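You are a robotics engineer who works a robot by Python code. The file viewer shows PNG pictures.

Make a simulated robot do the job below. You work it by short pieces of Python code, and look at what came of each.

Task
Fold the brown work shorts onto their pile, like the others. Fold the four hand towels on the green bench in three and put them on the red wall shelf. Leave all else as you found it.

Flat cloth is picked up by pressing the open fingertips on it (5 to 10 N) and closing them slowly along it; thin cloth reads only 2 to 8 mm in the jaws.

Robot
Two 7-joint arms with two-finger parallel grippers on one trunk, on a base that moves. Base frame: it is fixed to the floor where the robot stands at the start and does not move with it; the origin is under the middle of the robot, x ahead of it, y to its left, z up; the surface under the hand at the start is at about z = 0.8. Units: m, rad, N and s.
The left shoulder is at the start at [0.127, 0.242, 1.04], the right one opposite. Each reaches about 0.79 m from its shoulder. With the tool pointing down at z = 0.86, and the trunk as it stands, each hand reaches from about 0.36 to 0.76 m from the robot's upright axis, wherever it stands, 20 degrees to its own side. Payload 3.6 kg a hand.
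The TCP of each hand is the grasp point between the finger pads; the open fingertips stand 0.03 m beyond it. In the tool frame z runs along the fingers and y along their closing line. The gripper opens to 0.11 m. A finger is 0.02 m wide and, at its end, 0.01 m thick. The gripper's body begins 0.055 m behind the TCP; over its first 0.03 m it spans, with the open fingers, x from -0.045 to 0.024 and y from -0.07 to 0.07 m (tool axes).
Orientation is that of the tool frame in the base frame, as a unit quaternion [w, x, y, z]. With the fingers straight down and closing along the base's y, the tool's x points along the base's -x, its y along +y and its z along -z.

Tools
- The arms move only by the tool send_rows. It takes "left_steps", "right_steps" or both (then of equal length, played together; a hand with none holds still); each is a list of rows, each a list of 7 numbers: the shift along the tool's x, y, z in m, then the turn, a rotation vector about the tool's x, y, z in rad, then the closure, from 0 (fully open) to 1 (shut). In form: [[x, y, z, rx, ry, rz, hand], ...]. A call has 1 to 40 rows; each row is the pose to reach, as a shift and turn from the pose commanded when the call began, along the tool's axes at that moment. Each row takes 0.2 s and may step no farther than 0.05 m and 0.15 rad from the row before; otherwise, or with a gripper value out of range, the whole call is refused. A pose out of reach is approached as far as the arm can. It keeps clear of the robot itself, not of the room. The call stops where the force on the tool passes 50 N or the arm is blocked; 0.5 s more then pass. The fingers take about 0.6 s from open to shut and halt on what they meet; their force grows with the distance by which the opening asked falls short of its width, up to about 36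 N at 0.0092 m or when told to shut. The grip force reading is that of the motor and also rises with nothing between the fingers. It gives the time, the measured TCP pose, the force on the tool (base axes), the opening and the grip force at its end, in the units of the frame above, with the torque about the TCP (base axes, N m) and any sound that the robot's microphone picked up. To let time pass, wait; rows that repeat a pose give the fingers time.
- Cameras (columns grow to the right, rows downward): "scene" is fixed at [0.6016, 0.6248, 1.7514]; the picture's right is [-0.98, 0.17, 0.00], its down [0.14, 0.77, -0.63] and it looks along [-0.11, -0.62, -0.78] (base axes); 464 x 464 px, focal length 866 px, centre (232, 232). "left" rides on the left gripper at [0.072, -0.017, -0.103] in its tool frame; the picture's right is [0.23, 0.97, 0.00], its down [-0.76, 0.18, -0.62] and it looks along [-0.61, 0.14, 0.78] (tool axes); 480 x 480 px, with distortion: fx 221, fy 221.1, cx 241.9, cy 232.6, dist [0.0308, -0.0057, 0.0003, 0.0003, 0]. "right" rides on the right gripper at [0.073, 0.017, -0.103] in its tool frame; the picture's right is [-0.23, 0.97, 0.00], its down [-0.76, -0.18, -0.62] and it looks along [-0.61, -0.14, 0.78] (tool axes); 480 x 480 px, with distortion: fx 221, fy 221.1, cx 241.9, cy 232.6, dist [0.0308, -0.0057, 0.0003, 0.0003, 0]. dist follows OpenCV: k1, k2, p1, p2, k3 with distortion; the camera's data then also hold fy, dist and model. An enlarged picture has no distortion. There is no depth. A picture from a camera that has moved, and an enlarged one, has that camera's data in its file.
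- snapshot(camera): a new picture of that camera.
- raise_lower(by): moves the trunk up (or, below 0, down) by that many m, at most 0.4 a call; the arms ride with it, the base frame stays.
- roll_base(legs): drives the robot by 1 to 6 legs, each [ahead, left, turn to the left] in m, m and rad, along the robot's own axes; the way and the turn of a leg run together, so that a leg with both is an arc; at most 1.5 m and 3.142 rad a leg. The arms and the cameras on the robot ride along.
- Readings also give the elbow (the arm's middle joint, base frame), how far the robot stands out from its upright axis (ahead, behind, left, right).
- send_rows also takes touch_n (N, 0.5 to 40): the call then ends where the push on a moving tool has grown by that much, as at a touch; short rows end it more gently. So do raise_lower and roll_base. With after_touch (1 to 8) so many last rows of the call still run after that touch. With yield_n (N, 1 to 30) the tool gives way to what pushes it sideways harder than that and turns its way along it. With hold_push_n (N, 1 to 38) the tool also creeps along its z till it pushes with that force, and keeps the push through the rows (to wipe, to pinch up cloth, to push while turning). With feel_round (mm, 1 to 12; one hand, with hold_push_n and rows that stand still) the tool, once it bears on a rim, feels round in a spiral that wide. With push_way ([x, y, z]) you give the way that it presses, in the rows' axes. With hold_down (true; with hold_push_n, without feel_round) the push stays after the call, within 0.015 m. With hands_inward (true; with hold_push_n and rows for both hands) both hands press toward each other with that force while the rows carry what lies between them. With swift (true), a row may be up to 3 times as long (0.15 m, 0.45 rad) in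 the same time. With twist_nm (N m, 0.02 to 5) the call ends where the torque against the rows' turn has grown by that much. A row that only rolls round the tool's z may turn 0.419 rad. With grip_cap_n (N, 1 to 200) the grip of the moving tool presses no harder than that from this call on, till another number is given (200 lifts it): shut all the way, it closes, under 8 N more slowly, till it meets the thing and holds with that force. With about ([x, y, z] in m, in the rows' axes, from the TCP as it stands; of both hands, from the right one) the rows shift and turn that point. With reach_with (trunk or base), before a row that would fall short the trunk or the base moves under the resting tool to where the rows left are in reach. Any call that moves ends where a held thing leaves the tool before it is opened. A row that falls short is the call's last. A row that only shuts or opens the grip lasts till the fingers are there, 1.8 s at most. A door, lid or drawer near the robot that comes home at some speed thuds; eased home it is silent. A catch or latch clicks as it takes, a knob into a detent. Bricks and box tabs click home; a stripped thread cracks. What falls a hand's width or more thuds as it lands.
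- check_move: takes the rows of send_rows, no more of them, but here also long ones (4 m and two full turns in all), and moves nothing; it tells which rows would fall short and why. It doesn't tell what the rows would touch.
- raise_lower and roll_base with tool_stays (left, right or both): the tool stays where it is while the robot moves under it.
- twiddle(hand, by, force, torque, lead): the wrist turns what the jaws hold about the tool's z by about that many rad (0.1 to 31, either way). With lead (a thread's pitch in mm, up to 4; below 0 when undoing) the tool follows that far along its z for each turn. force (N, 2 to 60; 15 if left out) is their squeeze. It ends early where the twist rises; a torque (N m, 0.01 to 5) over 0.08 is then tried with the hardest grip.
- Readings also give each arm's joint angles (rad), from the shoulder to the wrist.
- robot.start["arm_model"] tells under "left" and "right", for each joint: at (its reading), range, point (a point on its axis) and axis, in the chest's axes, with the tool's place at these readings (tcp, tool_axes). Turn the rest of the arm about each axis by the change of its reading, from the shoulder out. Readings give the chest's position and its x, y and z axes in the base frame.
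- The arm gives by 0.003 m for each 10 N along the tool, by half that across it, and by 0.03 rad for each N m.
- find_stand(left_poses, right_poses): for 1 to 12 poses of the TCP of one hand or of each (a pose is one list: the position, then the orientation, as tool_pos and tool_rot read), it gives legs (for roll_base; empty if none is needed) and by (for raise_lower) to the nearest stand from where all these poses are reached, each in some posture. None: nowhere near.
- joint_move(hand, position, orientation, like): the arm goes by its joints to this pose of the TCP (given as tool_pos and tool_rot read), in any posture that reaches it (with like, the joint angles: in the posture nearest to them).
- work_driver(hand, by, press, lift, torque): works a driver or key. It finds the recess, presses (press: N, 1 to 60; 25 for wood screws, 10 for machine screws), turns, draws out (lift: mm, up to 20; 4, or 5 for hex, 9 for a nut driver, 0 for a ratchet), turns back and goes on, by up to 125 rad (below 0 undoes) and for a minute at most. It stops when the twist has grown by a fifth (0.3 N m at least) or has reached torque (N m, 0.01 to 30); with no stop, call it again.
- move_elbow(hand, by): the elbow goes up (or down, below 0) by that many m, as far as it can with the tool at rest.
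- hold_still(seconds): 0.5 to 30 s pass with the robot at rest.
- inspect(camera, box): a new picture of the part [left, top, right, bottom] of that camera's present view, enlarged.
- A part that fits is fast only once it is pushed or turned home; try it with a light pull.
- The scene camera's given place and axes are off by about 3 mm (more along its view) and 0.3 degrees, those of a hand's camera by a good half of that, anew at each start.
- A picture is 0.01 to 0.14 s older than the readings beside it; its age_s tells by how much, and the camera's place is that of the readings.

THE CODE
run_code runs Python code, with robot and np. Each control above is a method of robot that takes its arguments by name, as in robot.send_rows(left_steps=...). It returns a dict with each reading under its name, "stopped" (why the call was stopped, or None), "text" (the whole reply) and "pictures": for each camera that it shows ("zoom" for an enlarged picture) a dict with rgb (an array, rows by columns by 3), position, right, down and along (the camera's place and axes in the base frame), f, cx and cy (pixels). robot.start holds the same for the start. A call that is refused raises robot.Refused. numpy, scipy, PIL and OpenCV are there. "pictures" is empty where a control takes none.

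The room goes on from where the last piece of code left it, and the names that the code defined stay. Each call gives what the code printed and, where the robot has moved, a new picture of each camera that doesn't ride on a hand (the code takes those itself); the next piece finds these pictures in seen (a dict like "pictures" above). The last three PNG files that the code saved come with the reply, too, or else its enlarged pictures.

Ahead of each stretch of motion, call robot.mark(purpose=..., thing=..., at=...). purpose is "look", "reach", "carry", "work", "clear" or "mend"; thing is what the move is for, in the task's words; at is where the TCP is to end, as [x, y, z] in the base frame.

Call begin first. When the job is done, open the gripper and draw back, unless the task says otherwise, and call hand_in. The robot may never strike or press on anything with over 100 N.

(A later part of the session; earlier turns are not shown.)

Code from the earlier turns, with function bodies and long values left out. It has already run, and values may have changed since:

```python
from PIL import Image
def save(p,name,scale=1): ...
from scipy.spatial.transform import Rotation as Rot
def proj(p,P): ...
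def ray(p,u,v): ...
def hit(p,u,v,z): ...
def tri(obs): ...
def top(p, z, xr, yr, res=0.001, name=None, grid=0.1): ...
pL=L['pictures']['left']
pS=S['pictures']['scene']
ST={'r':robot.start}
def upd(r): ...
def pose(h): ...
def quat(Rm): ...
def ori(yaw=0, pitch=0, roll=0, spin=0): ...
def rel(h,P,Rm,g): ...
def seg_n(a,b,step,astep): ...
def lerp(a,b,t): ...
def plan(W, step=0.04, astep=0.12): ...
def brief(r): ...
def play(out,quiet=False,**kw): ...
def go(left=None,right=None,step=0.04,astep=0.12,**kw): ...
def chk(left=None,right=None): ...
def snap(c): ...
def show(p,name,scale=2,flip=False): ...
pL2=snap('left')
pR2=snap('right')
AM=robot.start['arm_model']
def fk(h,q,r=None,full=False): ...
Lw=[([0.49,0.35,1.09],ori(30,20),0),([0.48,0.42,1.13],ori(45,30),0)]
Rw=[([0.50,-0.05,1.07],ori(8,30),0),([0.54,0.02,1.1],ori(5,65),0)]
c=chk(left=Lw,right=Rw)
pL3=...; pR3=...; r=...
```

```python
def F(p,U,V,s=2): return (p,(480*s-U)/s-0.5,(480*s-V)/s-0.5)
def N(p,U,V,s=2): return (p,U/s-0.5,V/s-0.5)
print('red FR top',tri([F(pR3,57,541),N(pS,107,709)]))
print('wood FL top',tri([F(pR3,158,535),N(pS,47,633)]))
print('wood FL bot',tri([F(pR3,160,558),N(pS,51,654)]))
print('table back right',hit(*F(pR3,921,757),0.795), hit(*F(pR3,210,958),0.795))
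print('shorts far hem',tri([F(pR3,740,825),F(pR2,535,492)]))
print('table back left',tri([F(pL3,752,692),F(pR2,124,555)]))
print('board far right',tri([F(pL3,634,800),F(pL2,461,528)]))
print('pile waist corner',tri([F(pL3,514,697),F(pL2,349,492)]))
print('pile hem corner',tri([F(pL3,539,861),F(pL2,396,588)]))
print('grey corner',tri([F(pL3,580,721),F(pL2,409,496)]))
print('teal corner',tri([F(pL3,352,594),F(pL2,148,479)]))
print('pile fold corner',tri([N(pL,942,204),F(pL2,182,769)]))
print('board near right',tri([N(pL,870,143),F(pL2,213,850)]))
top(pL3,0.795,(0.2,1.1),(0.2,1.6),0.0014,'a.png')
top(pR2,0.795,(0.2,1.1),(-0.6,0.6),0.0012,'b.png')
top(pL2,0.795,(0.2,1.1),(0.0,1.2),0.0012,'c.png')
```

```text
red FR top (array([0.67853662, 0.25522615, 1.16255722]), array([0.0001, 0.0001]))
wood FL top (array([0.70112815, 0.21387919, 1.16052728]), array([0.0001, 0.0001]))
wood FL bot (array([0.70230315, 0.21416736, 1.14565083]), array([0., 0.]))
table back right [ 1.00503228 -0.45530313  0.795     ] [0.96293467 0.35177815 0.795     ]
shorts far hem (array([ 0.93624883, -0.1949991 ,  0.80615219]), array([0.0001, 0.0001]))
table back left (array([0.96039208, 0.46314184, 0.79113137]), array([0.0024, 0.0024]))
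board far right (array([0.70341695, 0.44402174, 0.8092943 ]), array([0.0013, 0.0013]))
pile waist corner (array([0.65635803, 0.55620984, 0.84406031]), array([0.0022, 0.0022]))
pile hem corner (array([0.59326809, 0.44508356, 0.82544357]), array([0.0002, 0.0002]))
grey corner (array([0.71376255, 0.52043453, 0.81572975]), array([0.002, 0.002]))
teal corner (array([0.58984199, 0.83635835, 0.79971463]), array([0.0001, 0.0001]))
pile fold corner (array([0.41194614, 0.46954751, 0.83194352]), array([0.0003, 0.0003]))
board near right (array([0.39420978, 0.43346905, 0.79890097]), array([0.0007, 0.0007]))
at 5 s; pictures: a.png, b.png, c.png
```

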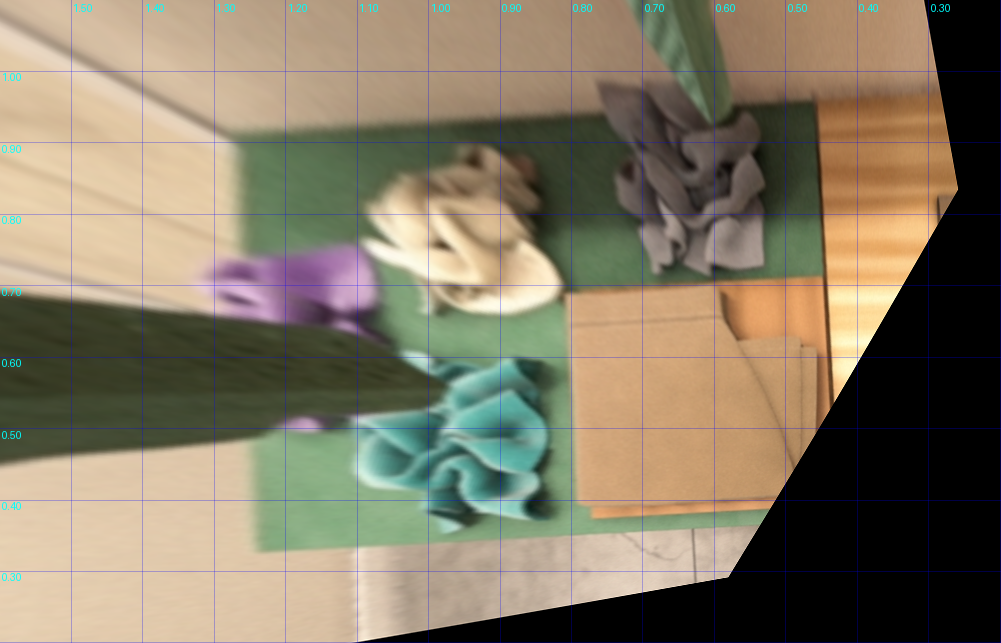

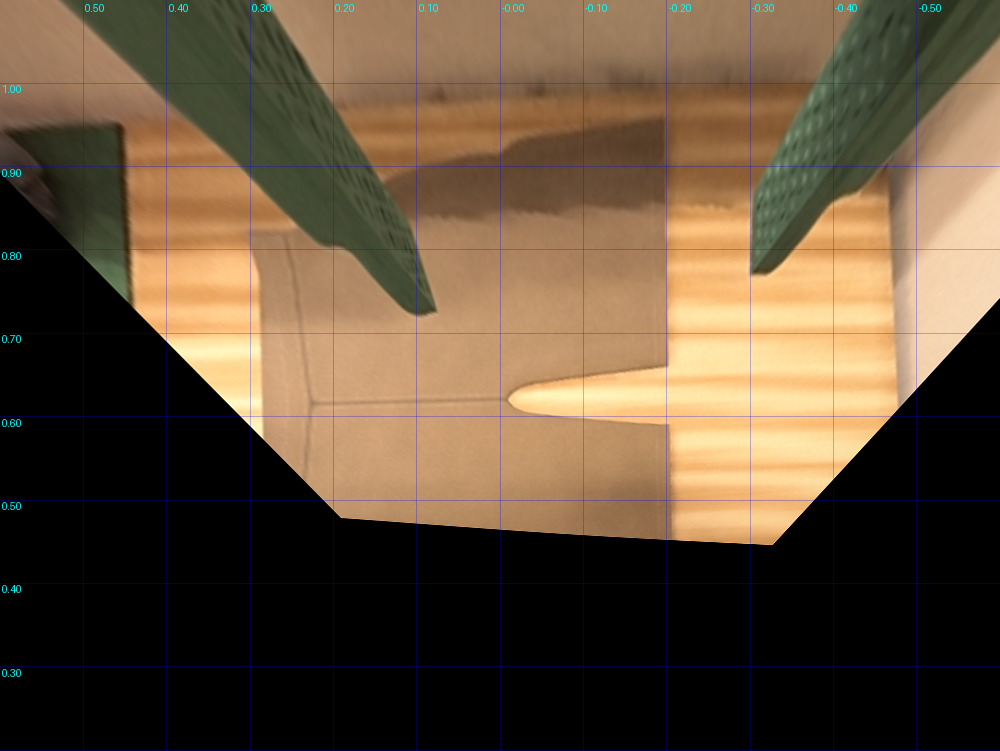

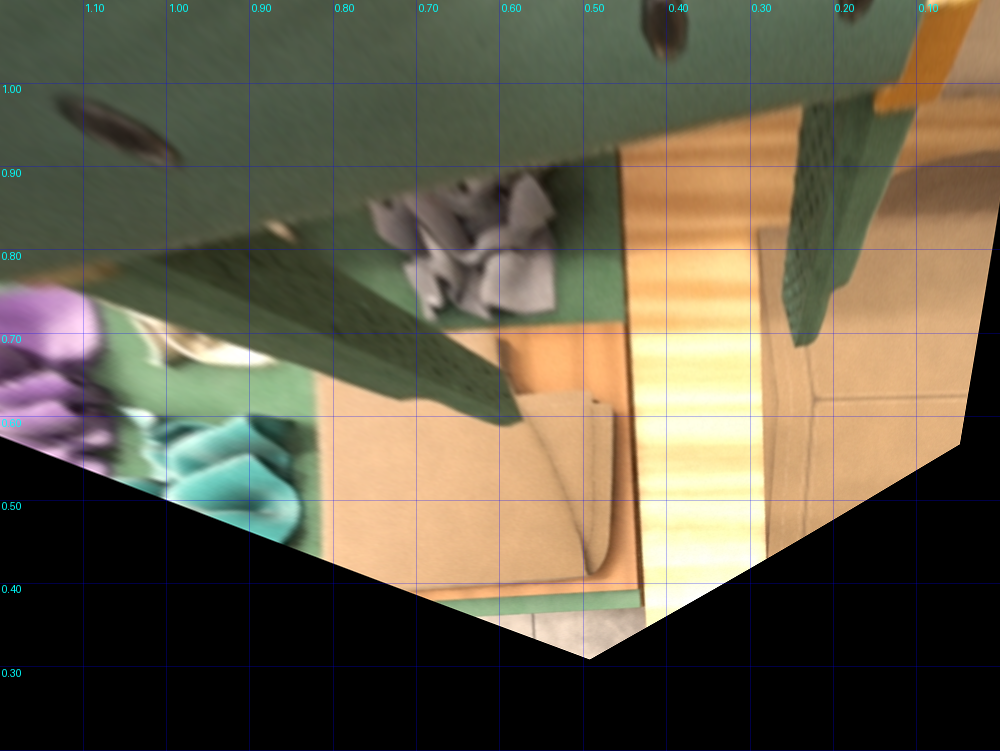

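```python
def zoom(c,box):
    return robot.inspect(camera=c,box=[int(b) for b in box])['pictures']['zoom']
def zoomF(c,U0,V0,U1,V1):
    return zoom(c,[(960-U1)/2,(960-V1)/2,(960-U0)/2,(960-V0)/2])
z1=zoomF('left',280,620,620,960); show(z1,'a.png',2,True)
z2=zoomF('left',100,560,500,960); show(z2,'b.png',2,True)
z3=zoomF('right',0,250,400,650); show(z3,'c.png',2,True)
print({k:v for k,v in z1.items() if k!='rgb'})
for pit in (20,35,45):
    r=robot.find_stand(left_poses=[[0.80,0.26,0.82]+quat(ori(0,pit)),[0.44,0.26,0.84]+quat(ori(0,0))],right_poses=[[0.90,-0.17,0.82]+quat(ori(0,pit)),[0.35,-0.17,0.84]+quat(ori(0,0))])
    print(pit,r['text'] if r else r)
    r=robot.find_stand(left_poses=[[0.80,0.26,0.82]+quat(ori(0,pit))],right_poses=[[0.90,-0.17,0.82]+quat(ori(0,pit))])
    print(pit,r['text'] if r else r)
```

```text
{'position': array([0.4108, 0.3267, 1.1835]), 'right': array([-0.8302,  0.5456, -0.1141]), 'down': array([0.1195, 0.3742, 0.9197]), 'along': array([ 0.5446,  0.7499, -0.3758]), 'f': 628.6, 'cx': 203.3, 'cy': 650.5, 'age_s': 0.102}
20 legs: None
by: None
20 legs: None
by: None
35 legs: None
by: None
35 legs: [[0.15, 0.0, 0.0], [0.0, 0.0, 0.262]]
by: 0.1
45 legs: None
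by: None
45 legs: [[0.15, 0.075, 0.0]]
by: 0.1
at 5 s; pictures: scene, a.png, b.png, c.png
```

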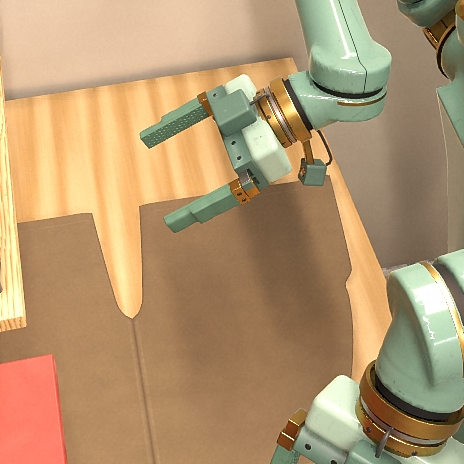

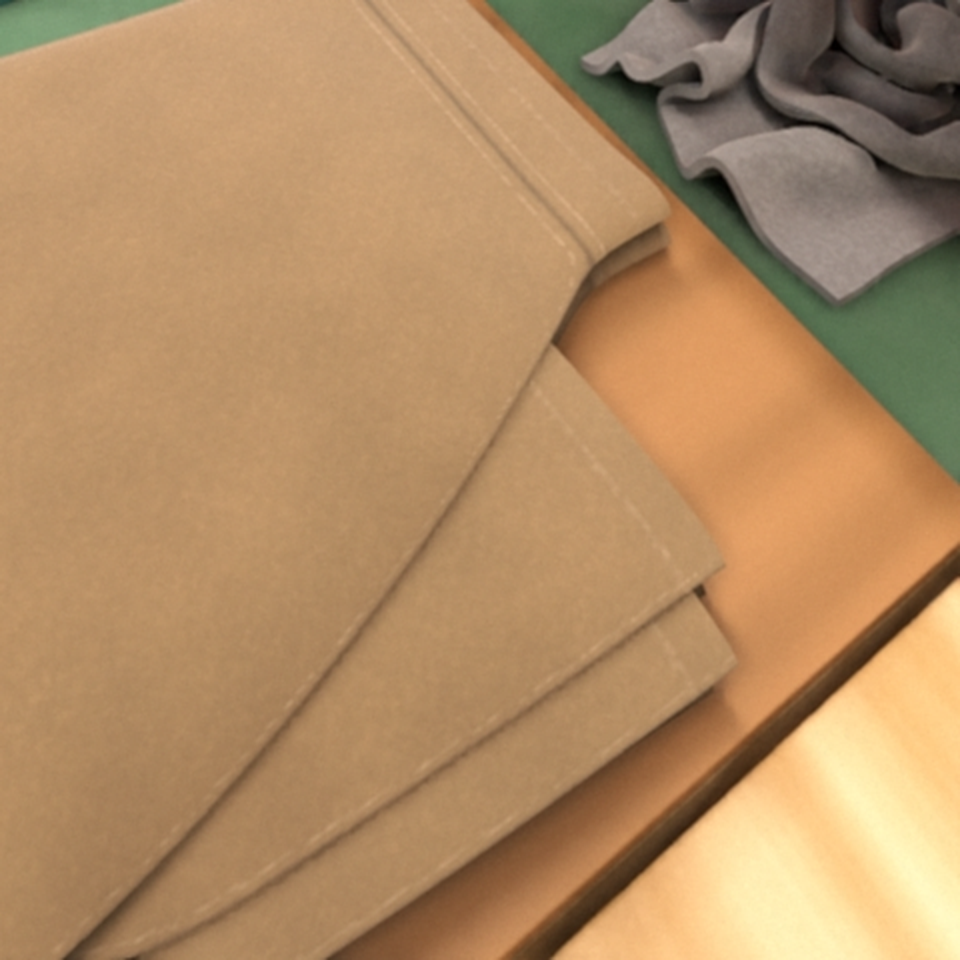

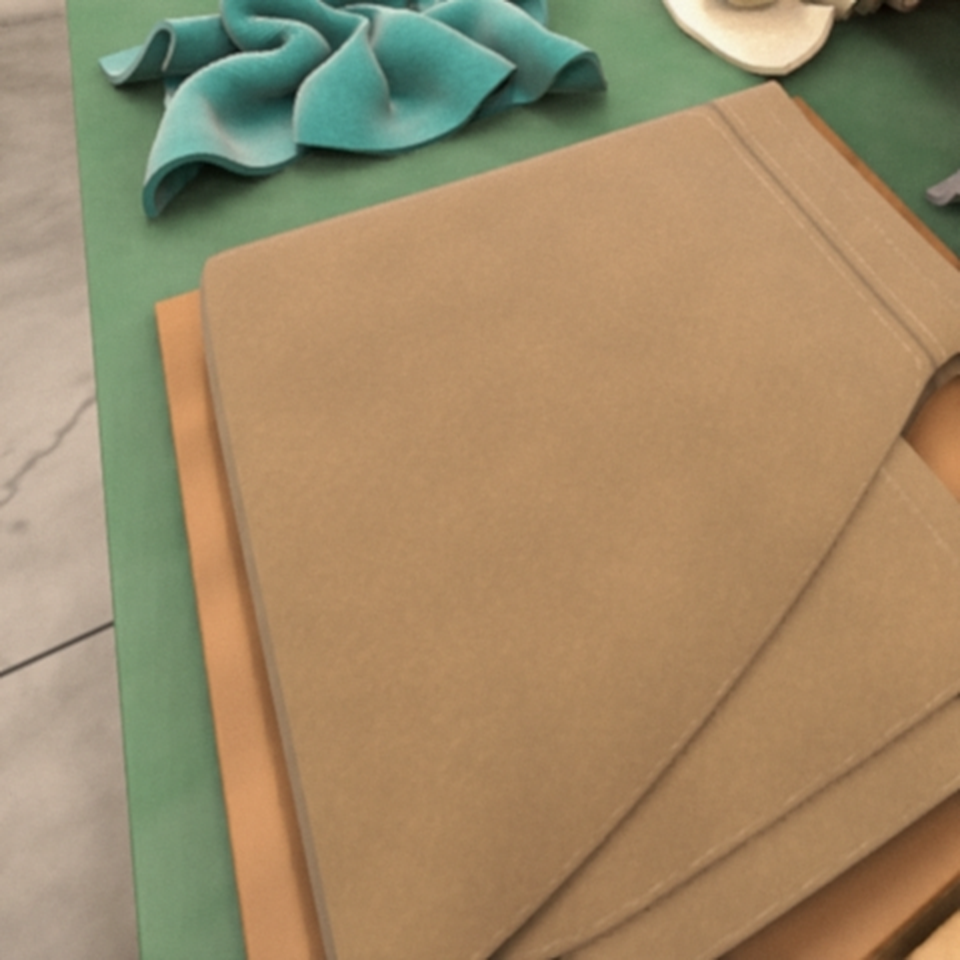

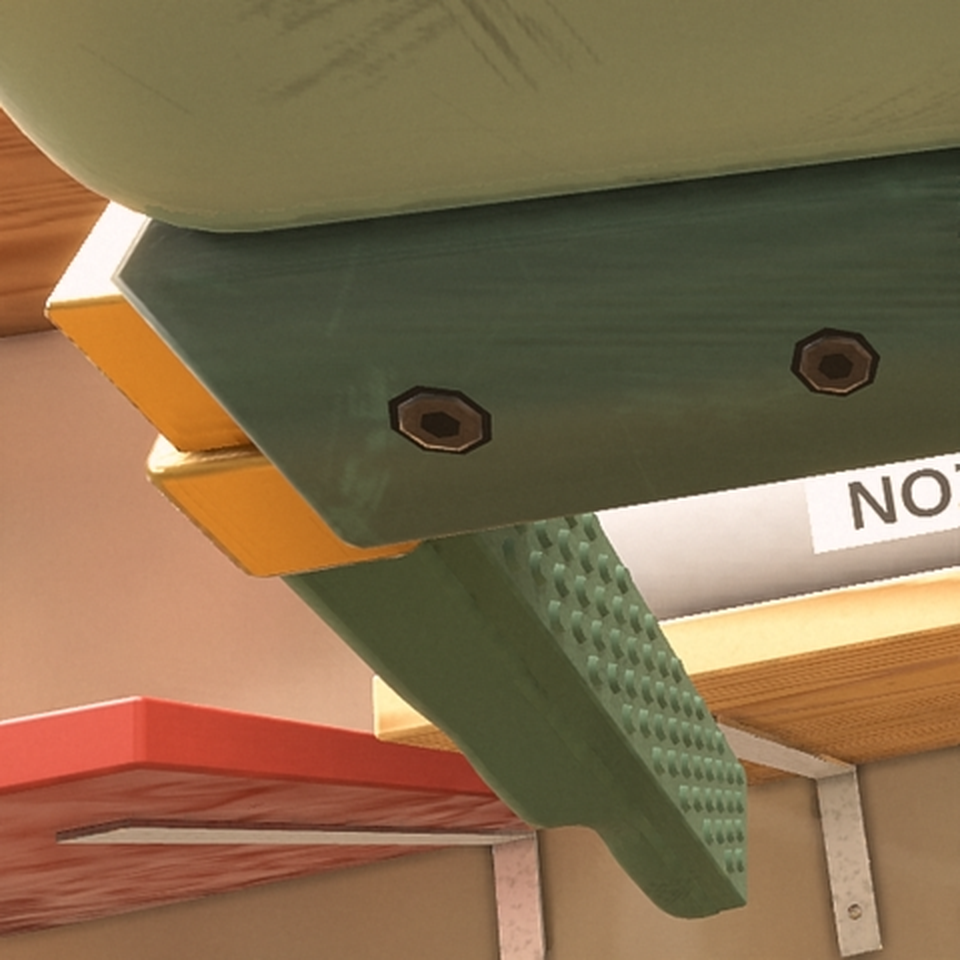

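```python
from scipy.optimize import least_squares
def ik(h,P,Rm,q0=None,r=None,wq=0.002):
    r=r or ST['r']; rng=np.array(AM[h]['range']); q0=np.array(q0 if q0 is not None else r[h+'_joint angles'],float)
    q0=np.clip(q0,rng[:,0]+0.031,rng[:,1]-0.031)
    def f(q):
        t,Rt=fk(h,q,r); return np.concatenate([t-P,0.2*(Rt.inv()*Rm).as_rotvec(),wq*(q-q0)])
    s=least_squares(f,q0,bounds=(rng[:,0]+0.03,rng[:,1]-0.03),max_nfev=60)
    return s.x,np.linalg.norm(s.fun[:3]),np.linalg.norm(s.fun[3:6])/0.2
for x in (0.78,0.82,0.86,0.9):
  for pit in (20,35,45):
    print(x,pit,end=' ')
    chk(right=[([0.5,-0.1,0.95],ori(0,20)),([x,-0.17,0.82],ori(0,pit))])
def wallhit(p,u,v,x0=0.981,k=-0.052):
    d=ray(p,u,v);o=p['position']; t=(x0+k*o[1]-o[0])/(d[0]-k*d[1]); return o+t*d
print('upper',wallhit(*N(z3,0,338)[:1],(960-0)/2-0.5,(960-338)/2-0.5))
print('bracket red bottom',wallhit(*F(pR3,222,679)),'wood',wallhit(*F(pR3,363,647)),wallhit(*F(pR3,788,554)))
for uv in [(437,88),(448,250),(457,320),(414,345),(432,370),(450,305),(395,5)]:
    print(uv,[np.round(hit(pS,*uv,z),3) for z in (1.1,0.9,0.7,0.5,0.3,0.1)])
zz=zoom('scene',[310,0,464,154]);show(zz,'a.png');zz=zoom('scene',[310,140,464,294]);show(zz,'b.png')
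Image.fromarray(pS['rgb'][200:464,330:464]).resize((134*4,264*4),Image.LANCZOS).save('c.png')
```

```text
0.78 20 every row is in reach
0.78 35 every row is in reach
0.78 45 every row is in reach
0.82 20 right hand would fall short: row 2 (row 2: joint 7 at its end (1 is at the shoulder); short by 0.045 m and 0.0 rad; the last pose is in reach with the trunk moved by -0.1 m; with reach_with the robot looks for a place from which the rows are in reach)
0.82 35 every row is in reach
0.82 45 every row is in reach
0.86 20 right hand would fall short: row 2 (row 2: joint 7 at its end (1 is at the shoulder); short by 0.09 m and 0.0 rad; no clear posture reaches the last pose from here; it does with the base 0.1 m ahead and 0.0 to the left and the trunk moved by -0.15; with reach_with the robot looks for a place from which the rows are in reach)
0.86 35 right hand would fall short: row 2 (row 2: joint 7 at its end (1 is at the shoulder); short by 0.035 m and 0.017 rad; the last pose is in reach with the trunk moved by -0.05 m; with reach_with the robot looks for a place from which the rows are in reach)
0.86 45 right hand would fall short: row 2 (row 2: the arm is stretched; short by 0.005 m and 0.0 rad; the last pose is in reach with the trunk moved by -0.1 m; with reach_with the robot looks for a place from which the rows are in reach)
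0.9 20 right hand would fall short: row 2 (row 2: joint 7 at its end (1 is at the shoulder); short by 0.131 m and 0.0 rad; no clear posture reaches the last pose from here; it does with the base 0.1 m ahead and 0.0 to the left and the trunk moved by -0.15; with reach_with the robot looks for a place from which the rows are in reach)
0.9 35 right hand would fall short: row 2 (row 2: joint 7 at its end (1 is at the shoulder); short by 0.082 m and 0.052 rad; the last pose is in reach with the trunk moved by -0.15 m; with reach_with the robot looks for a place from which the rows are in reach)
0.9 45 right hand would fall short: row 2 (row 2: joint 7 at its end (1 is at the shoulder); short by 0.053 m and 0.052 rad; the last pose is in reach with the trunk moved by -0.1 m; with reach_with the robot looks for a place from which the rows are in reach)
upper [0.95142151 0.56881702 1.46468449]
bracket red bottom [0.96412558 0.32450813 1.05190369] wood [0.97244312 0.16455532 1.0514342 ] [ 1.00132232 -0.39081394  1.05060482]
(437, 88) [array([ 0.249, -0.053,  1.1  ]), array([ 0.141, -0.262,  0.9  ]), array([ 0.033, -0.47 ,  0.7  ]), array([-0.075, -0.678,  0.5  ]), array([-0.183, -0.886,  0.3  ]), array([-0.291, -1.095,  0.1  ])]
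(448, 250) [array([0.312, 0.167, 1.1  ]), array([0.223, 0.026, 0.9  ]), array([ 0.134, -0.115,  0.7  ]), array([ 0.046, -0.255,  0.5  ]), array([-0.043, -0.396,  0.3  ]), array([-0.132, -0.536,  0.1  ])]
(457, 320) [array([0.33 , 0.244, 1.1  ]), array([0.247, 0.127, 0.9  ]), array([0.163, 0.01 , 0.7  ]), array([ 0.08 , -0.108,  0.5  ]), array([-0.003, -0.225,  0.3  ]), array([-0.087, -0.342,  0.1  ])]
(414, 345) [array([0.376, 0.262, 1.1  ]), array([0.307, 0.15 , 0.9  ]), array([0.237, 0.039, 0.7  ]), array([ 0.168, -0.073,  0.5  ]), array([ 0.099, -0.184,  0.3  ]), array([ 0.029, -0.295,  0.1  ])]
(432, 370) [array([0.368, 0.288, 1.1  ]), array([0.297, 0.185, 0.9  ]), array([0.225, 0.082, 0.7  ]), array([ 0.153, -0.021,  0.5  ]), array([ 0.082, -0.125,  0.3  ]), array([ 0.01 , -0.228,  0.1  ])]
(450, 305) [array([0.331, 0.227, 1.1  ]), array([0.248, 0.105, 0.9  ]), array([ 0.165, -0.017,  0.7  ]), array([ 0.082, -0.139,  0.5  ]), array([-0.001, -0.261,  0.3  ]), array([-0.084, -0.383,  0.1  ])]
(395, 5) [array([ 0.252, -0.206,  1.1  ]), array([ 0.144, -0.462,  0.9  ]), array([ 0.037, -0.717,  0.7  ]), array([-0.07 , -0.972,  0.5  ]), array([-0.178, -1.227,  0.3  ]), array([-0.285, -1.483,  0.1  ])]
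at 5 s; pictures: scene, a.png, b.png, c.png
```

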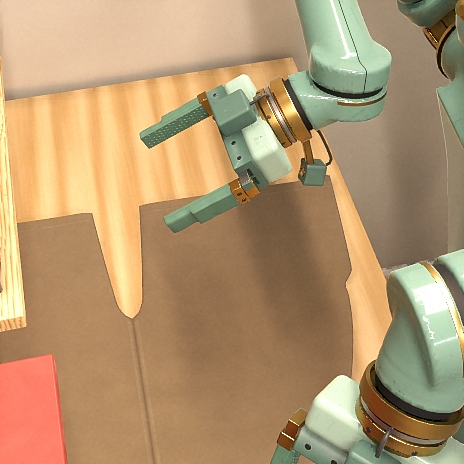

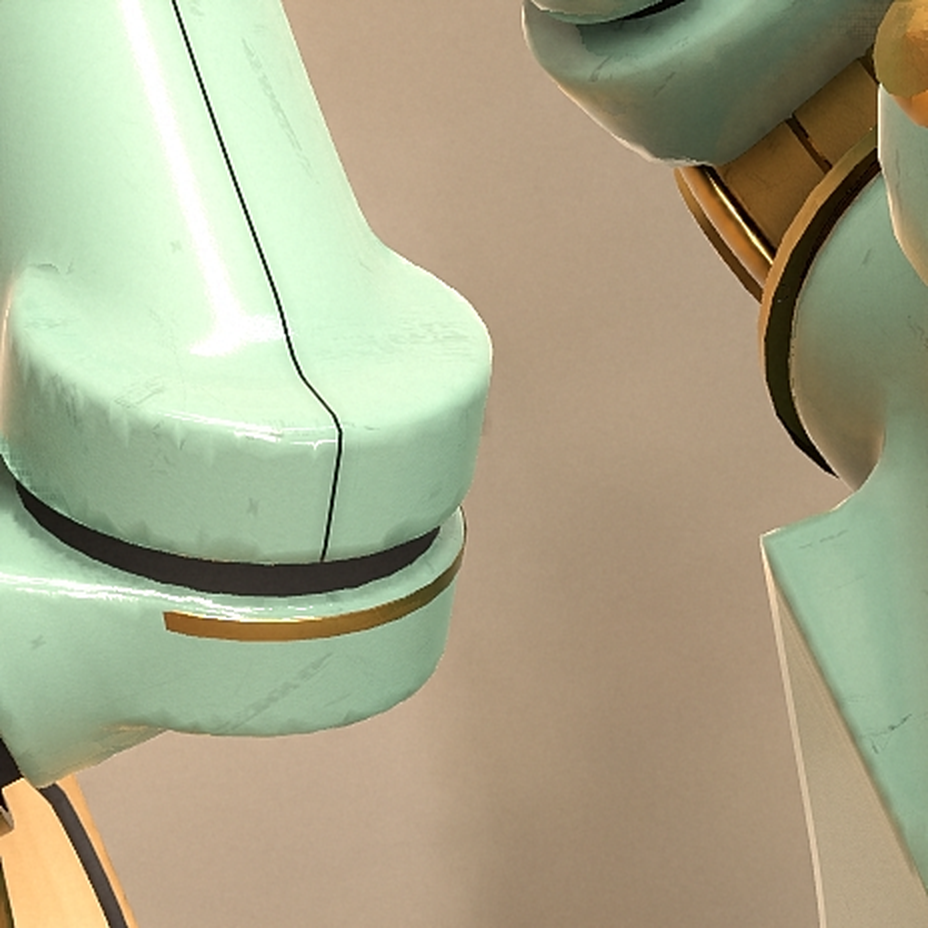

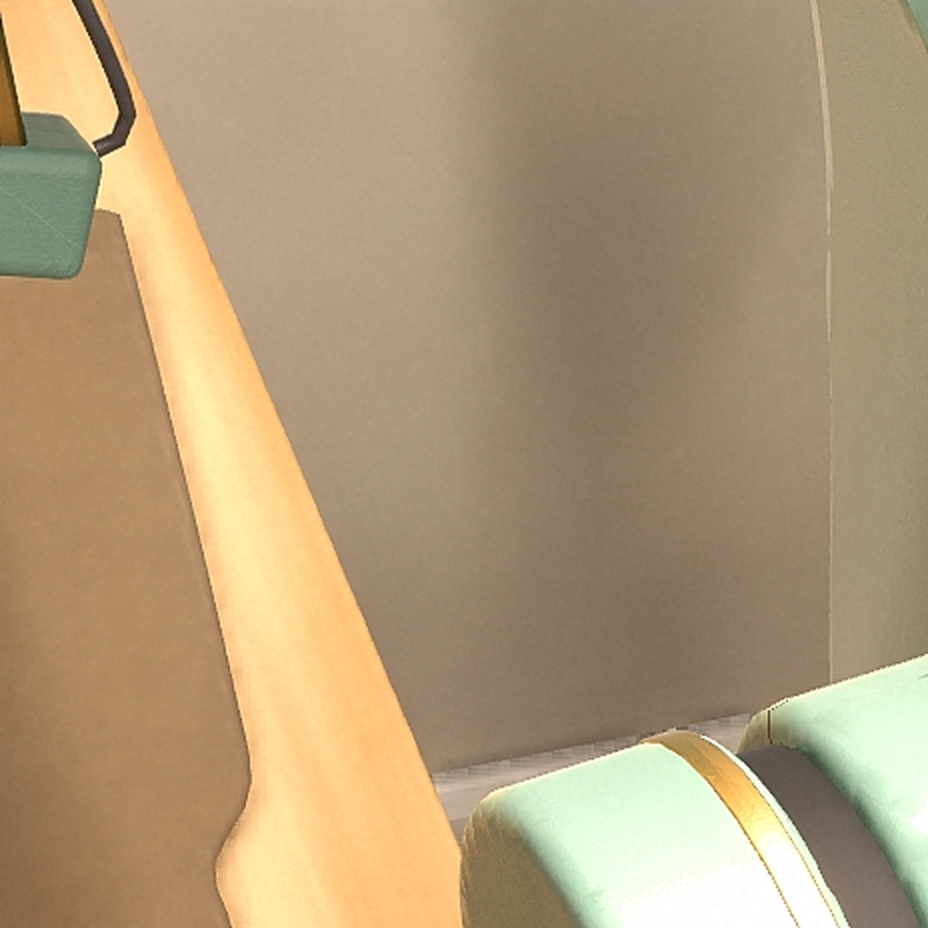

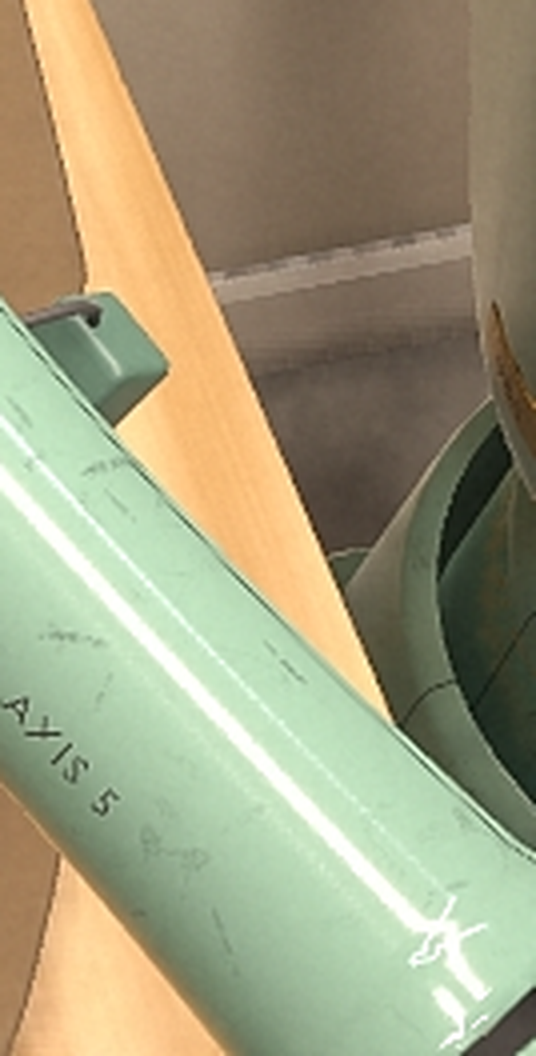

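```python
def fkJ(h,q,r):
    m=AM[h]; T=np.eye(4); P=[];A=[]
    for i in range(7):
        p=np.array(m['point'][i]); a=np.array(m['axis'][i]); a=a/np.linalg.norm(a)
        P.append(T[:3,:3]@p+T[:3,3]); A.append(T[:3,:3]@a)
        th=q[i]-m['at'][i]; K=np.array([[0,-a[2],a[1]],[a[2],0,-a[0]],[-a[1],a[0],0]])
        Rm=np.eye(3)+np.sin(th)*K+(1-np.cos(th))*K@K
        E=np.eye(4);E[:3,:3]=Rm;E[:3,3]=p-Rm@p; T=T@E
    C=np.array(r['chest axes']).T; c=np.array(r['chest position'])
    tcp=c+C@(T[:3,:3]@np.array(m['tcp'])+T[:3,3]); Rt=C@T[:3,:3]@np.array(m['tool_axes']).T
    P=np.array(P)@C.T+c; A=np.array(A)@C.T
    J=np.vstack([np.cross(A,tcp-P).T,A.T])
    return tcp,Rt,P,J
def track(h,poses,q=None,r=None):
    r=r or ST['r']; q=np.array(q if q is not None else r[h+'_joint angles'],float); rng=np.array(AM[h]['range']); out=[]
    for w in poses:
        Rm=w[1].as_matrix()
        for it in range(12):
            t,Rt,P,J=fkJ(h,q,r)
            e=np.concatenate([np.asarray(w[0])-t,0.25*Rot.from_matrix(Rm@Rt.T).as_rotvec()]); J=J.copy(); J[3:]*=0.25
            if np.linalg.norm(e)<3e-4: break
            free=np.ones(7,bool)
            for k in range(3):
                Jf=J*free; dq=Jf.T@np.linalg.solve(Jf@Jf.T+1e-4*np.eye(6),e)
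                bad=((q+dq<rng[:,0]+0.02)&(dq<0))|((q+dq>rng[:,1]-0.02)&(dq>0))
                if not (bad&free).any(): break
                free&=~bad
            q=np.clip(q+dq*min(1,0.3/max(1e-9,abs(dq).max())),rng[:,0]+0.02,rng[:,1]-0.02)
        t,Rt,P,J=fkJ(h,q,r)
        out.append(dict(q=q.copy(),err=np.linalg.norm(np.asarray(w[0])-t),aerr=Rot.from_matrix(Rm@Rt.T).magnitude(),elbow=P[3],wrist=P[5],P=P))
    return out
def dense(start,W,step=0.04,astep=0.12):
    cur=(np.asarray(start[0],float),start[1],0);out=[]
    for w in W:
        w=(np.asarray(w[0],float),w[1],0); n=seg_n(cur,w,step,astep); out+=[lerp(cur,w,(i+1)/n) for i in range(n)]; cur=w
    return out
q1={'left':[2.534, 1.012, -1.702, 1.918, 2.691, -2.314, 2.042],'right':[2.522, 0.78, -1.607, 2.149, -1.873, 1.749, -2.466]}
for h,W in (('left',Lw),('right',Rw)):
    o=track(h,dense(fk(h,q1[h]),W),q1[h]); print(h,np.round(o[-1]['q'],2),np.round(o[-1]['elbow'],3),'real',ST['r'][h+'_joint angles'],ST['r'][h+'_elbow'])
print(ST['r']['text'])
```

```text
left [ 2.83  1.17 -1.85  1.89  2.6  -2.57  2.39] [0.219 0.518 1.156] real [2.854, 1.168, -1.869, 1.895, 2.615, -2.571, 2.396] [0.2171, 0.518, 1.1581]
right [ 2.62  0.2  -1.78  2.01 -2.57  1.69 -1.83] [ 0.359 -0.276  1.248] real [2.632, 0.209, -1.777, 2.016, -2.569, 1.688, -1.826] [0.3579, -0.279, 1.2489]
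t: 4.7
left_tool_pos: [0.4786, 0.42, 1.1306]
left_tool_rot: [0.238, -0.371, 0.892, 0.098]
left_force: [0.3, -0.4, 0.2]
left_ft_torque: [0.03, 0.05, 0.02]
left_finger_gap: 0.1102
left_grasp_force: 0.2
left_joint angles: [2.854, 1.168, -1.869, 1.895, 2.615, -2.571, 2.396]
left_elbow: [0.2171, 0.518, 1.1581]
right_tool_pos: [0.5394, 0.0186, 1.1011]
right_tool_rot: [0.538, -0.039, 0.841, 0.025]
right_force: [0.3, -0.2, -0.1]
right_ft_torque: [0.01, 0.01, 0.01]
right_finger_gap: 0.1102
right_grasp_force: 0.0
right_joint angles: [2.632, 0.209, -1.777, 2.016, -2.569, 1.688, -1.826]
right_elbow: [0.3579, -0.279, 1.2489]
left joints allow a turn about the tool's z of: [5.585, -0.698]
right joints allow a turn about the tool's z of: [5.061, -1.396]
trunk travel left (down, up): [-0.159, 0.604]
robot x, y, heading: [-0.0065, 0.0012, 0.002]
stands out: [0.58, 0.27, 0.59, 0.34]
chest position: [0.1088, 0.0002, 1.0459]
chest axes: [[0.9535, 0.0, -0.3014], [0.0, 1.0, -0.0001], [0.3014, 0.0001, 0.9535]]
stops so far: 1
at 5 s; pictures: none, as the robot has not moved
```

```python
TH=np.radians(2.95); RU=np.array([np.cos(TH),np.sin(TH),0]); RV=np.array([-np.sin(TH),np.cos(TH),0]); RZ=np.array([0,0,1.])
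def toroom(P): P=np.asarray(P,float); return np.stack([P@RU,P@RV,P@RZ],-1)
def W_(u,v,z): return u*RU+v*RV+z*RZ
BOX={'wallR':([-2,-1.5,0],[2,-0.516,3]),'wall':([0.98,-2,0],[2,3,3]),'table':([0.28,-0.5,0.70],[0.98,0.41,0.795]),'bench':([0.385,0.41,0.70],[0.98,1.22,0.795]),
 'wood':([0.711,-0.5,1.143],[0.98,0.18,1.30]),'red':([0.69,0.22,1.143],[0.98,1.1,1.163]),'cab':([0.64,0.2,1.46],[0.98,1.3,2.1]),'pile':([0.41,0.41,0.79],[0.73,0.74,0.845])}
def bdist(P,b):
    q=toroom(P); d=np.maximum(np.maximum(np.array(b[0])-q,q-np.array(b[1])),0); return np.linalg.norm(d,axis=-1)
def spheres(h,P,tcp,Rt):
    S=[]
    for t in np.linspace(0,1,5): S.append((P[1]+(P[3]-P[1])*t,0.06,'upper'))
    for t in np.linspace(0,1,6): S.append((P[3]+(P[5]-P[3])*t,0.062-0.008*t,'fore'))
    s=-1 if h=='left' else 1
    for loc,rad,n in (([0,0,-0.19],0.055,'wrist'),([0,0,-0.14],0.045,'wrist'),([-0.012,0.04,-0.085],0.036,'body'),([-0.012,-0.04,-0.085],0.036,'body'),([0.078,s*0.018,-0.11],0.022,'cam')):
        S.append((tcp+Rt@np.array(loc),rad,n))
    return S
def simulate(out,r=None,q=None,verbose=True):
    r=r or ST['r']; res={}; SP={}
    for h in out:
        o=track(h,out[h],None if q is None else q[h],r); res[h]=o; worst={}; SP[h]=[]
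        for i,s in enumerate(o):
            t,Rt,P,J=fkJ(h,s['q'],r); sp=spheres(h,P,t,Rt); SP[h].append(sp)
            C=np.array([a[0] for a in sp]); rad=np.array([a[1] for a in sp])
            for n,b in BOX.items():
                d=bdist(C,b)-rad; k=d.argmin()
                if n not in worst or d[k]<worst[n][0]: worst[n]=(round(float(d[k]),3),sp[k][2],i)
        if verbose:
            e=np.array([s['err'] for s in o]); a=np.array([s['aerr'] for s in o])
            print(h,'n',len(o),'maxerr %.3f@%d aerr %.2f@%d'%(e.max(),e.argmax(),a.max(),a.argmax()),'q',np.round(o[-1]['q'],2),'elbow',np.round(o[-1]['elbow'],2),{k:v for k,v in worst.items() if v[0]<0.05})
    for h in ('left','right'):
        if h not in SP:
            t,Rt,P,J=fkJ(h,(q or {}).get(h,r[h+'_joint angles']),r); SP[h]=[spheres(h,P,t,Rt)]*len(next(iter(out.values())))
    m=(9,)
    for i,(a,b) in enumerate(zip(SP['left'],SP['right'])):
        A=np.array([x[0] for x in a]);B=np.array([x[0] for x in b]); D=np.linalg.norm(A[:,None]-B[None],axis=-1)-np.array([x[1] for x in a])[:,None]-np.array([x[1] for x in b])[None]
        k=np.unravel_index(D.argmin(),D.shape)
        if D.min()<m[0]: m=(round(float(D.min()),3),a[k[0]][2],b[k[1]][2],i)
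    if verbose and m[0]<0.06: print(' arms',m)
    return res
robot.mark(purpose='reach',thing='brown work shorts',at=[0.80,0.24,0.83])
r=upd(robot.roll_base(legs=[[0.0,0.12,0.0]])); brief(r); print(r['robot x, y, heading'])
pR4=snap('right');pL4=snap('left')
r=upd(robot.raise_lower(by=-0.08)); brief(r); print(r['chest position'],r['chest axes'],r['trunk travel left (down, up)'],r['stands out'])
pR5=snap('right');pL5=snap('left');show(pR5,'a.png',2,True);show(pL5,'b.png',2,True)
```

```text
t=6.3 stopped=None
 left pos [0.4787, 0.5382, 1.1309] F [0.5, -0.4, 0.0] gap 0.1102 gf 0.1
 right pos [0.5394, 0.1366, 1.1011] F [0.6, 0.0, 0.0] gap 0.1102 gf 0.1
 stops so far: 1
[0.0044, 0.1235, 0.002]
t=7.8 stopped=None
 left pos [0.483, 0.5374, 1.0481] F [0.0, -0.8, 0.1] gap 0.1102 gf 0.0
 right pos [0.538, 0.1364, 1.0227] F [0.0, 0.2, 0.0] gap 0.1102 gf 0.0
 stops so far: 1
[0.1464, 0.1179, 0.9654] [[0.9134, -0.0017, -0.407], [0.0018, 1.0, -0.0002], [0.407, -0.0005, 0.9134]] [-0.079, 0.684] [0.58, 0.27, 0.6, 0.33]
at 8 s; pictures: scene, a.png, b.png
```

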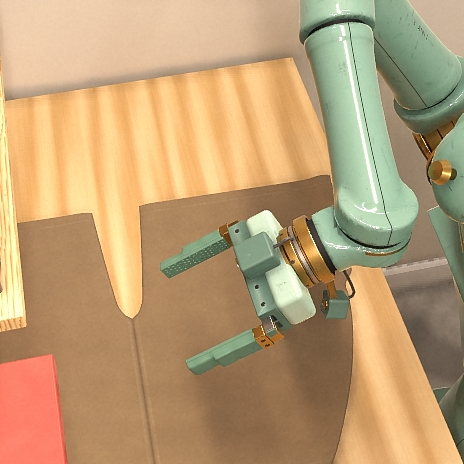

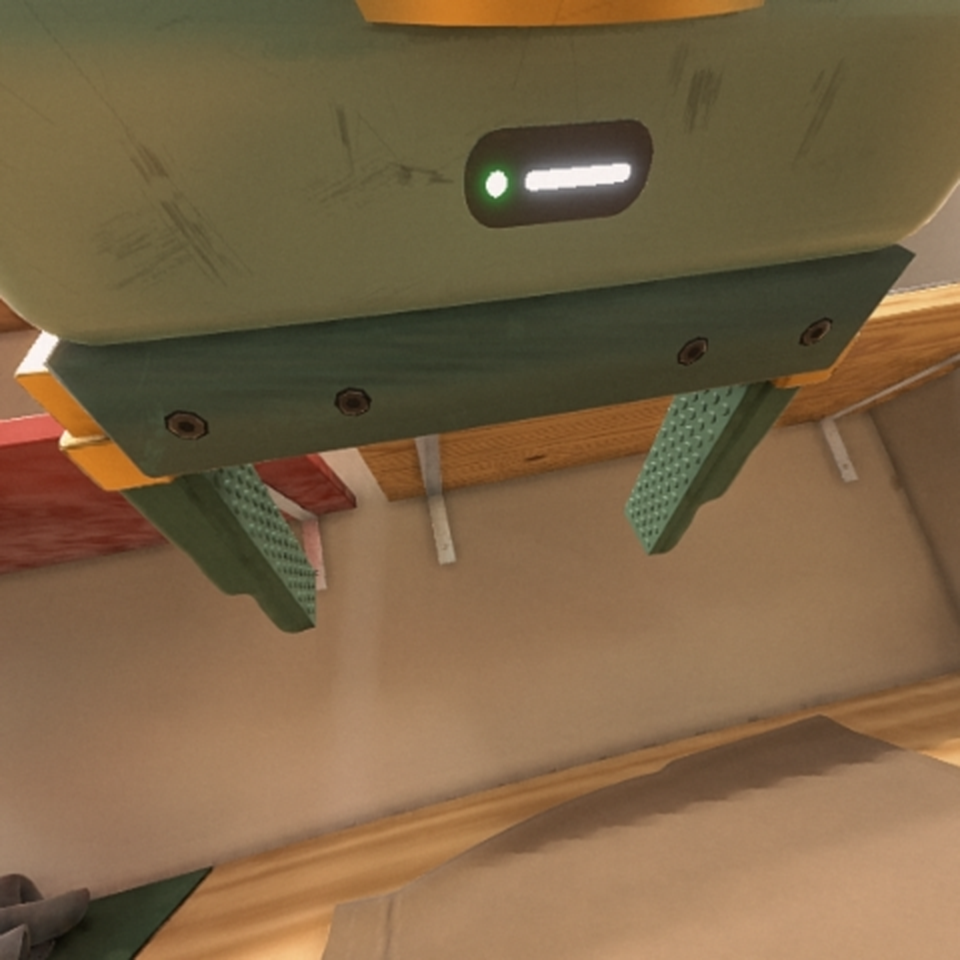

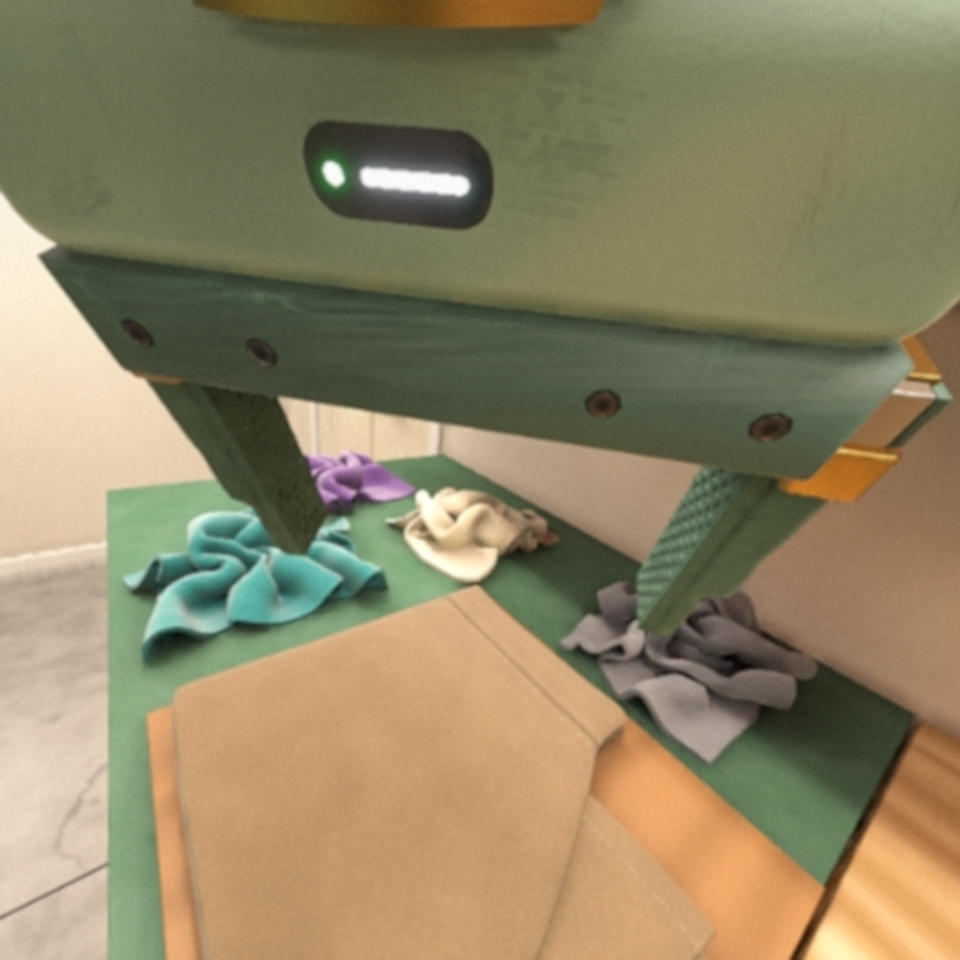

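```python
pS5=snap('scene')
def inchest(p,r):
    C=np.array(r['chest axes']).T;c=np.array(r['chest position']); q=dict(p)
    q['position']=C.T@(p['position']-c)
    for k in('right','down','along'): q[k]=C.T@p[k]
    return q
a=inchest(pS,robot.start);b=inchest(pS5,ST['r'])
X,e=tri([(a,436.5,88),(b,426.5,210)]);print('chest corner',X,e)
C=np.array(ST['r']['chest axes']).T;c=np.array(ST['r']['chest position']);print(c+C@X)
for uv in [(448,250),(452,300),(457,320)]:
    for yy in (0.0,-0.05,-0.1):
        d=ray(a,*uv);t=(yy-a['position'][1])/d[1];Xc=a['position']+t*d;print(uv,yy,np.round(Xc,3),np.round(c+C@Xc,3))
print('far hem',tri([F(pR3,740,825),F(pR2,535,492),F(pR5,820,716)]))
print('far waist',tri([F(pR5,335,906),F(pR2,163,596),F(pL2,630,519)]))
print('pile waist R',tri([F(pL3,514,697),F(pL5,626,724),F(pL2,349,492)]))
print('pile waist L',tri([F(pL3,425,591),F(pL5,478,586)]))
print('pile fold L',tri([F(pL3,186,667),F(pL5,174,692)]))
print('slab near L',tri([F(pL3,165,684),F(pL5,147,714)]))
print('slab far R',tri([F(pL3,634,800),F(pL5,824,884)]))
print('bench near L',tri([F(pL3,126,508),F(pL5,107,491)]))
print('bench far L',tri([F(pL3,418,472),F(pL5,442,455)]))
zz=zoom('scene',[264,180,464,464]);show(zz,'a.png')
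top(pR5,0.797,(0.7,1.05),(-0.3,0.5),0.001,'b.png',0.05)
```

```text
chest corner [ 0.10211181 -0.13345438  0.00891443] [0.0003 0.0003]
[ 0.24305688 -0.01573243  0.93200962]
(448, 250) 0.0 [ 0.149  0.    -0.145] [0.223 0.118 0.773]
(448, 250) -0.05 [ 0.14  -0.05  -0.222] [0.184 0.068 0.706]
(448, 250) -0.1 [ 0.131 -0.1   -0.299] [0.144 0.018 0.639]
(452, 300) 0.0 [ 0.156  0.    -0.271] [0.179 0.118 0.655]
(452, 300) -0.05 [ 0.148 -0.05  -0.358] [0.136 0.068 0.578]
(452, 300) -0.1 [ 0.14  -0.1   -0.446] [0.093 0.018 0.501]
(457, 320) 0.0 [ 0.155  0.    -0.331] [0.153 0.118 0.6  ]
(457, 320) -0.05 [ 0.147 -0.05  -0.423] [0.108 0.068 0.52 ]
(457, 320) -0.1 [ 0.138 -0.1   -0.515] [0.063 0.018 0.439]
far hem (array([ 0.93095587, -0.19421863,  0.80856247]), array([0.0013, 0.0007, 0.0012]))
far waist (array([0.8039898 , 0.28788521, 0.81009562]), array([0.004 , 0.0021, 0.0024]))
pile waist R (array([0.66362176, 0.56442307, 0.83493125]), array([0.0029, 0.001 , 0.0023]))
pile waist L (array([0.65971193, 0.75475425, 0.83701069]), array([0., 0.]))
pile fold L (array([0.39552611, 0.73588026, 0.83950914]), array([0.0002, 0.0002]))
slab near L (array([0.3757559 , 0.76528162, 0.80093873]), array([0.0005, 0.0005]))
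slab far R (array([0.71039198, 0.44615556, 0.80323786]), array([0.0005, 0.0005]))
bench near L (array([0.32957568, 1.23348499, 0.7981859 ]), array([0.0001, 0.0001]))
bench far L (array([0.89208209, 1.23684528, 0.80820266]), array([0.0007, 0.0007]))
at 8 s; pictures: a.png, b.png
```

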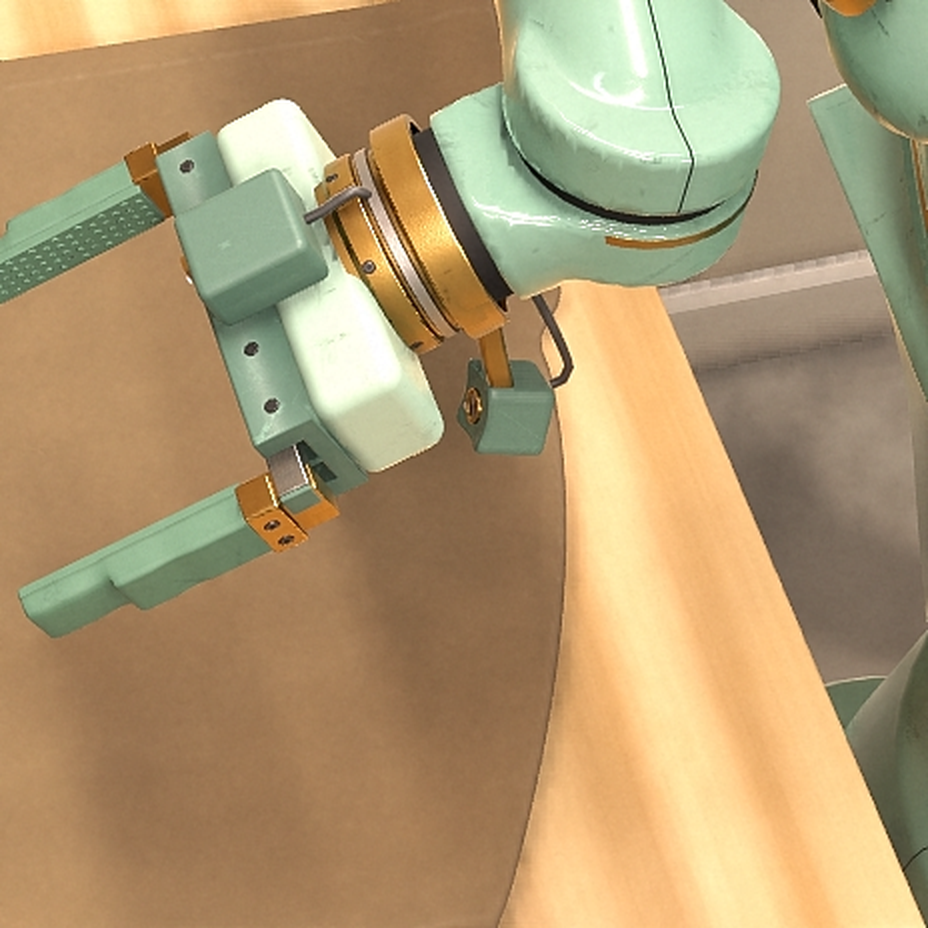

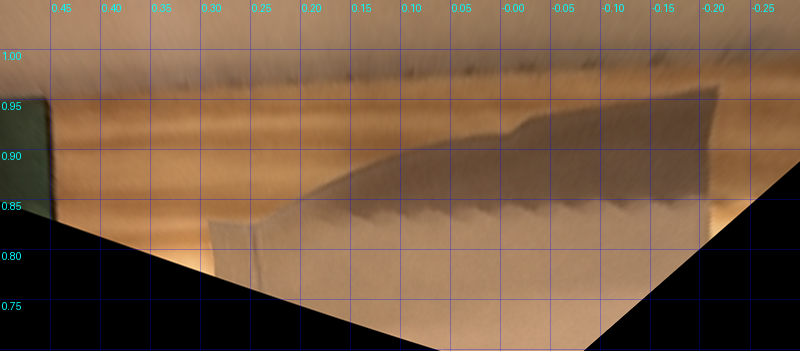

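```python
ZT=0.797
def tip_off(Rm):
    # TCP -> lowest fingertip edge
    z=Rm.apply([0,0,1]);x=Rm.apply([1,0,0])
    s=0 if abs(x[2])<0.03 else -np.sign(x[2])
    return 0.03*z+0.01*s*x
def at_tip(P,Rm): return np.asarray(P,float)-tip_off(Rm)
def cl(gap): return 1-gap/0.11
OL=ori(0,25,0,180); OR=ori(0,50,0,180)
Lw=[([0.58,0.40,0.98],ori(22,28,0,90),0.2),([0.70,0.28,0.92],ori(5,25,0,160),0.4),(at_tip([0.797,0.245,0.845],OL),OL,cl(0.06))]
Rw=[([0.64,0.0,0.96],ori(2,58,0,90),0.2),([0.78,-0.11,0.91],ori(0,52,0,160),0.4),(at_tip([0.908,-0.15,0.845],OR),OR,cl(0.06))]
o=plan({'left':Lw,'right':Rw},0.04,0.14); res=simulate(o)
a={h+'_steps':[rel(h,*w) for w in o[h][:40]] for h in o}; print(robot.check_move(**a)['text'])
```

```text
left n 29 maxerr 0.000@28 aerr 0.00@27 q [ 1.78 -0.   -0.51  0.88  1.14 -2.14 -2.01] elbow [0.47 0.34 0.92] {'table': (0.024, 'fore', 26), 'bench': (0.04, 'fore', 25), 'wood': (0.036, 'wrist', 26), 'red': (0.016, 'wrist', 25), 'pile': (-0.006, 'fore', 24)}
right n 29 maxerr 0.000@27 aerr 0.00@27 q [ 1.95  0.36 -1.25  0.69 -2.41  1.06  0.1 ] elbow [ 0.47 -0.21  0.95] {}
left hand would fall short: row 23, 24, 25, 26, 27, 28, 29 (row 23: joint 3, 7 at its end (1 is at the shoulder); short by 0.005 m and 1.955 rad; another posture of the arm reaches the last pose; with reach_with the robot looks for a place from which the rows are in reach)
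right hand would fall short: row 29 (row 29: joint 3, 7 at its end (1 is at the shoulder); short by 0.013 m and 2.461 rad; another posture of the arm reaches the last pose; with reach_with the robot looks for a place from which the rows are in reach)
at 8 s; pictures: scene
```

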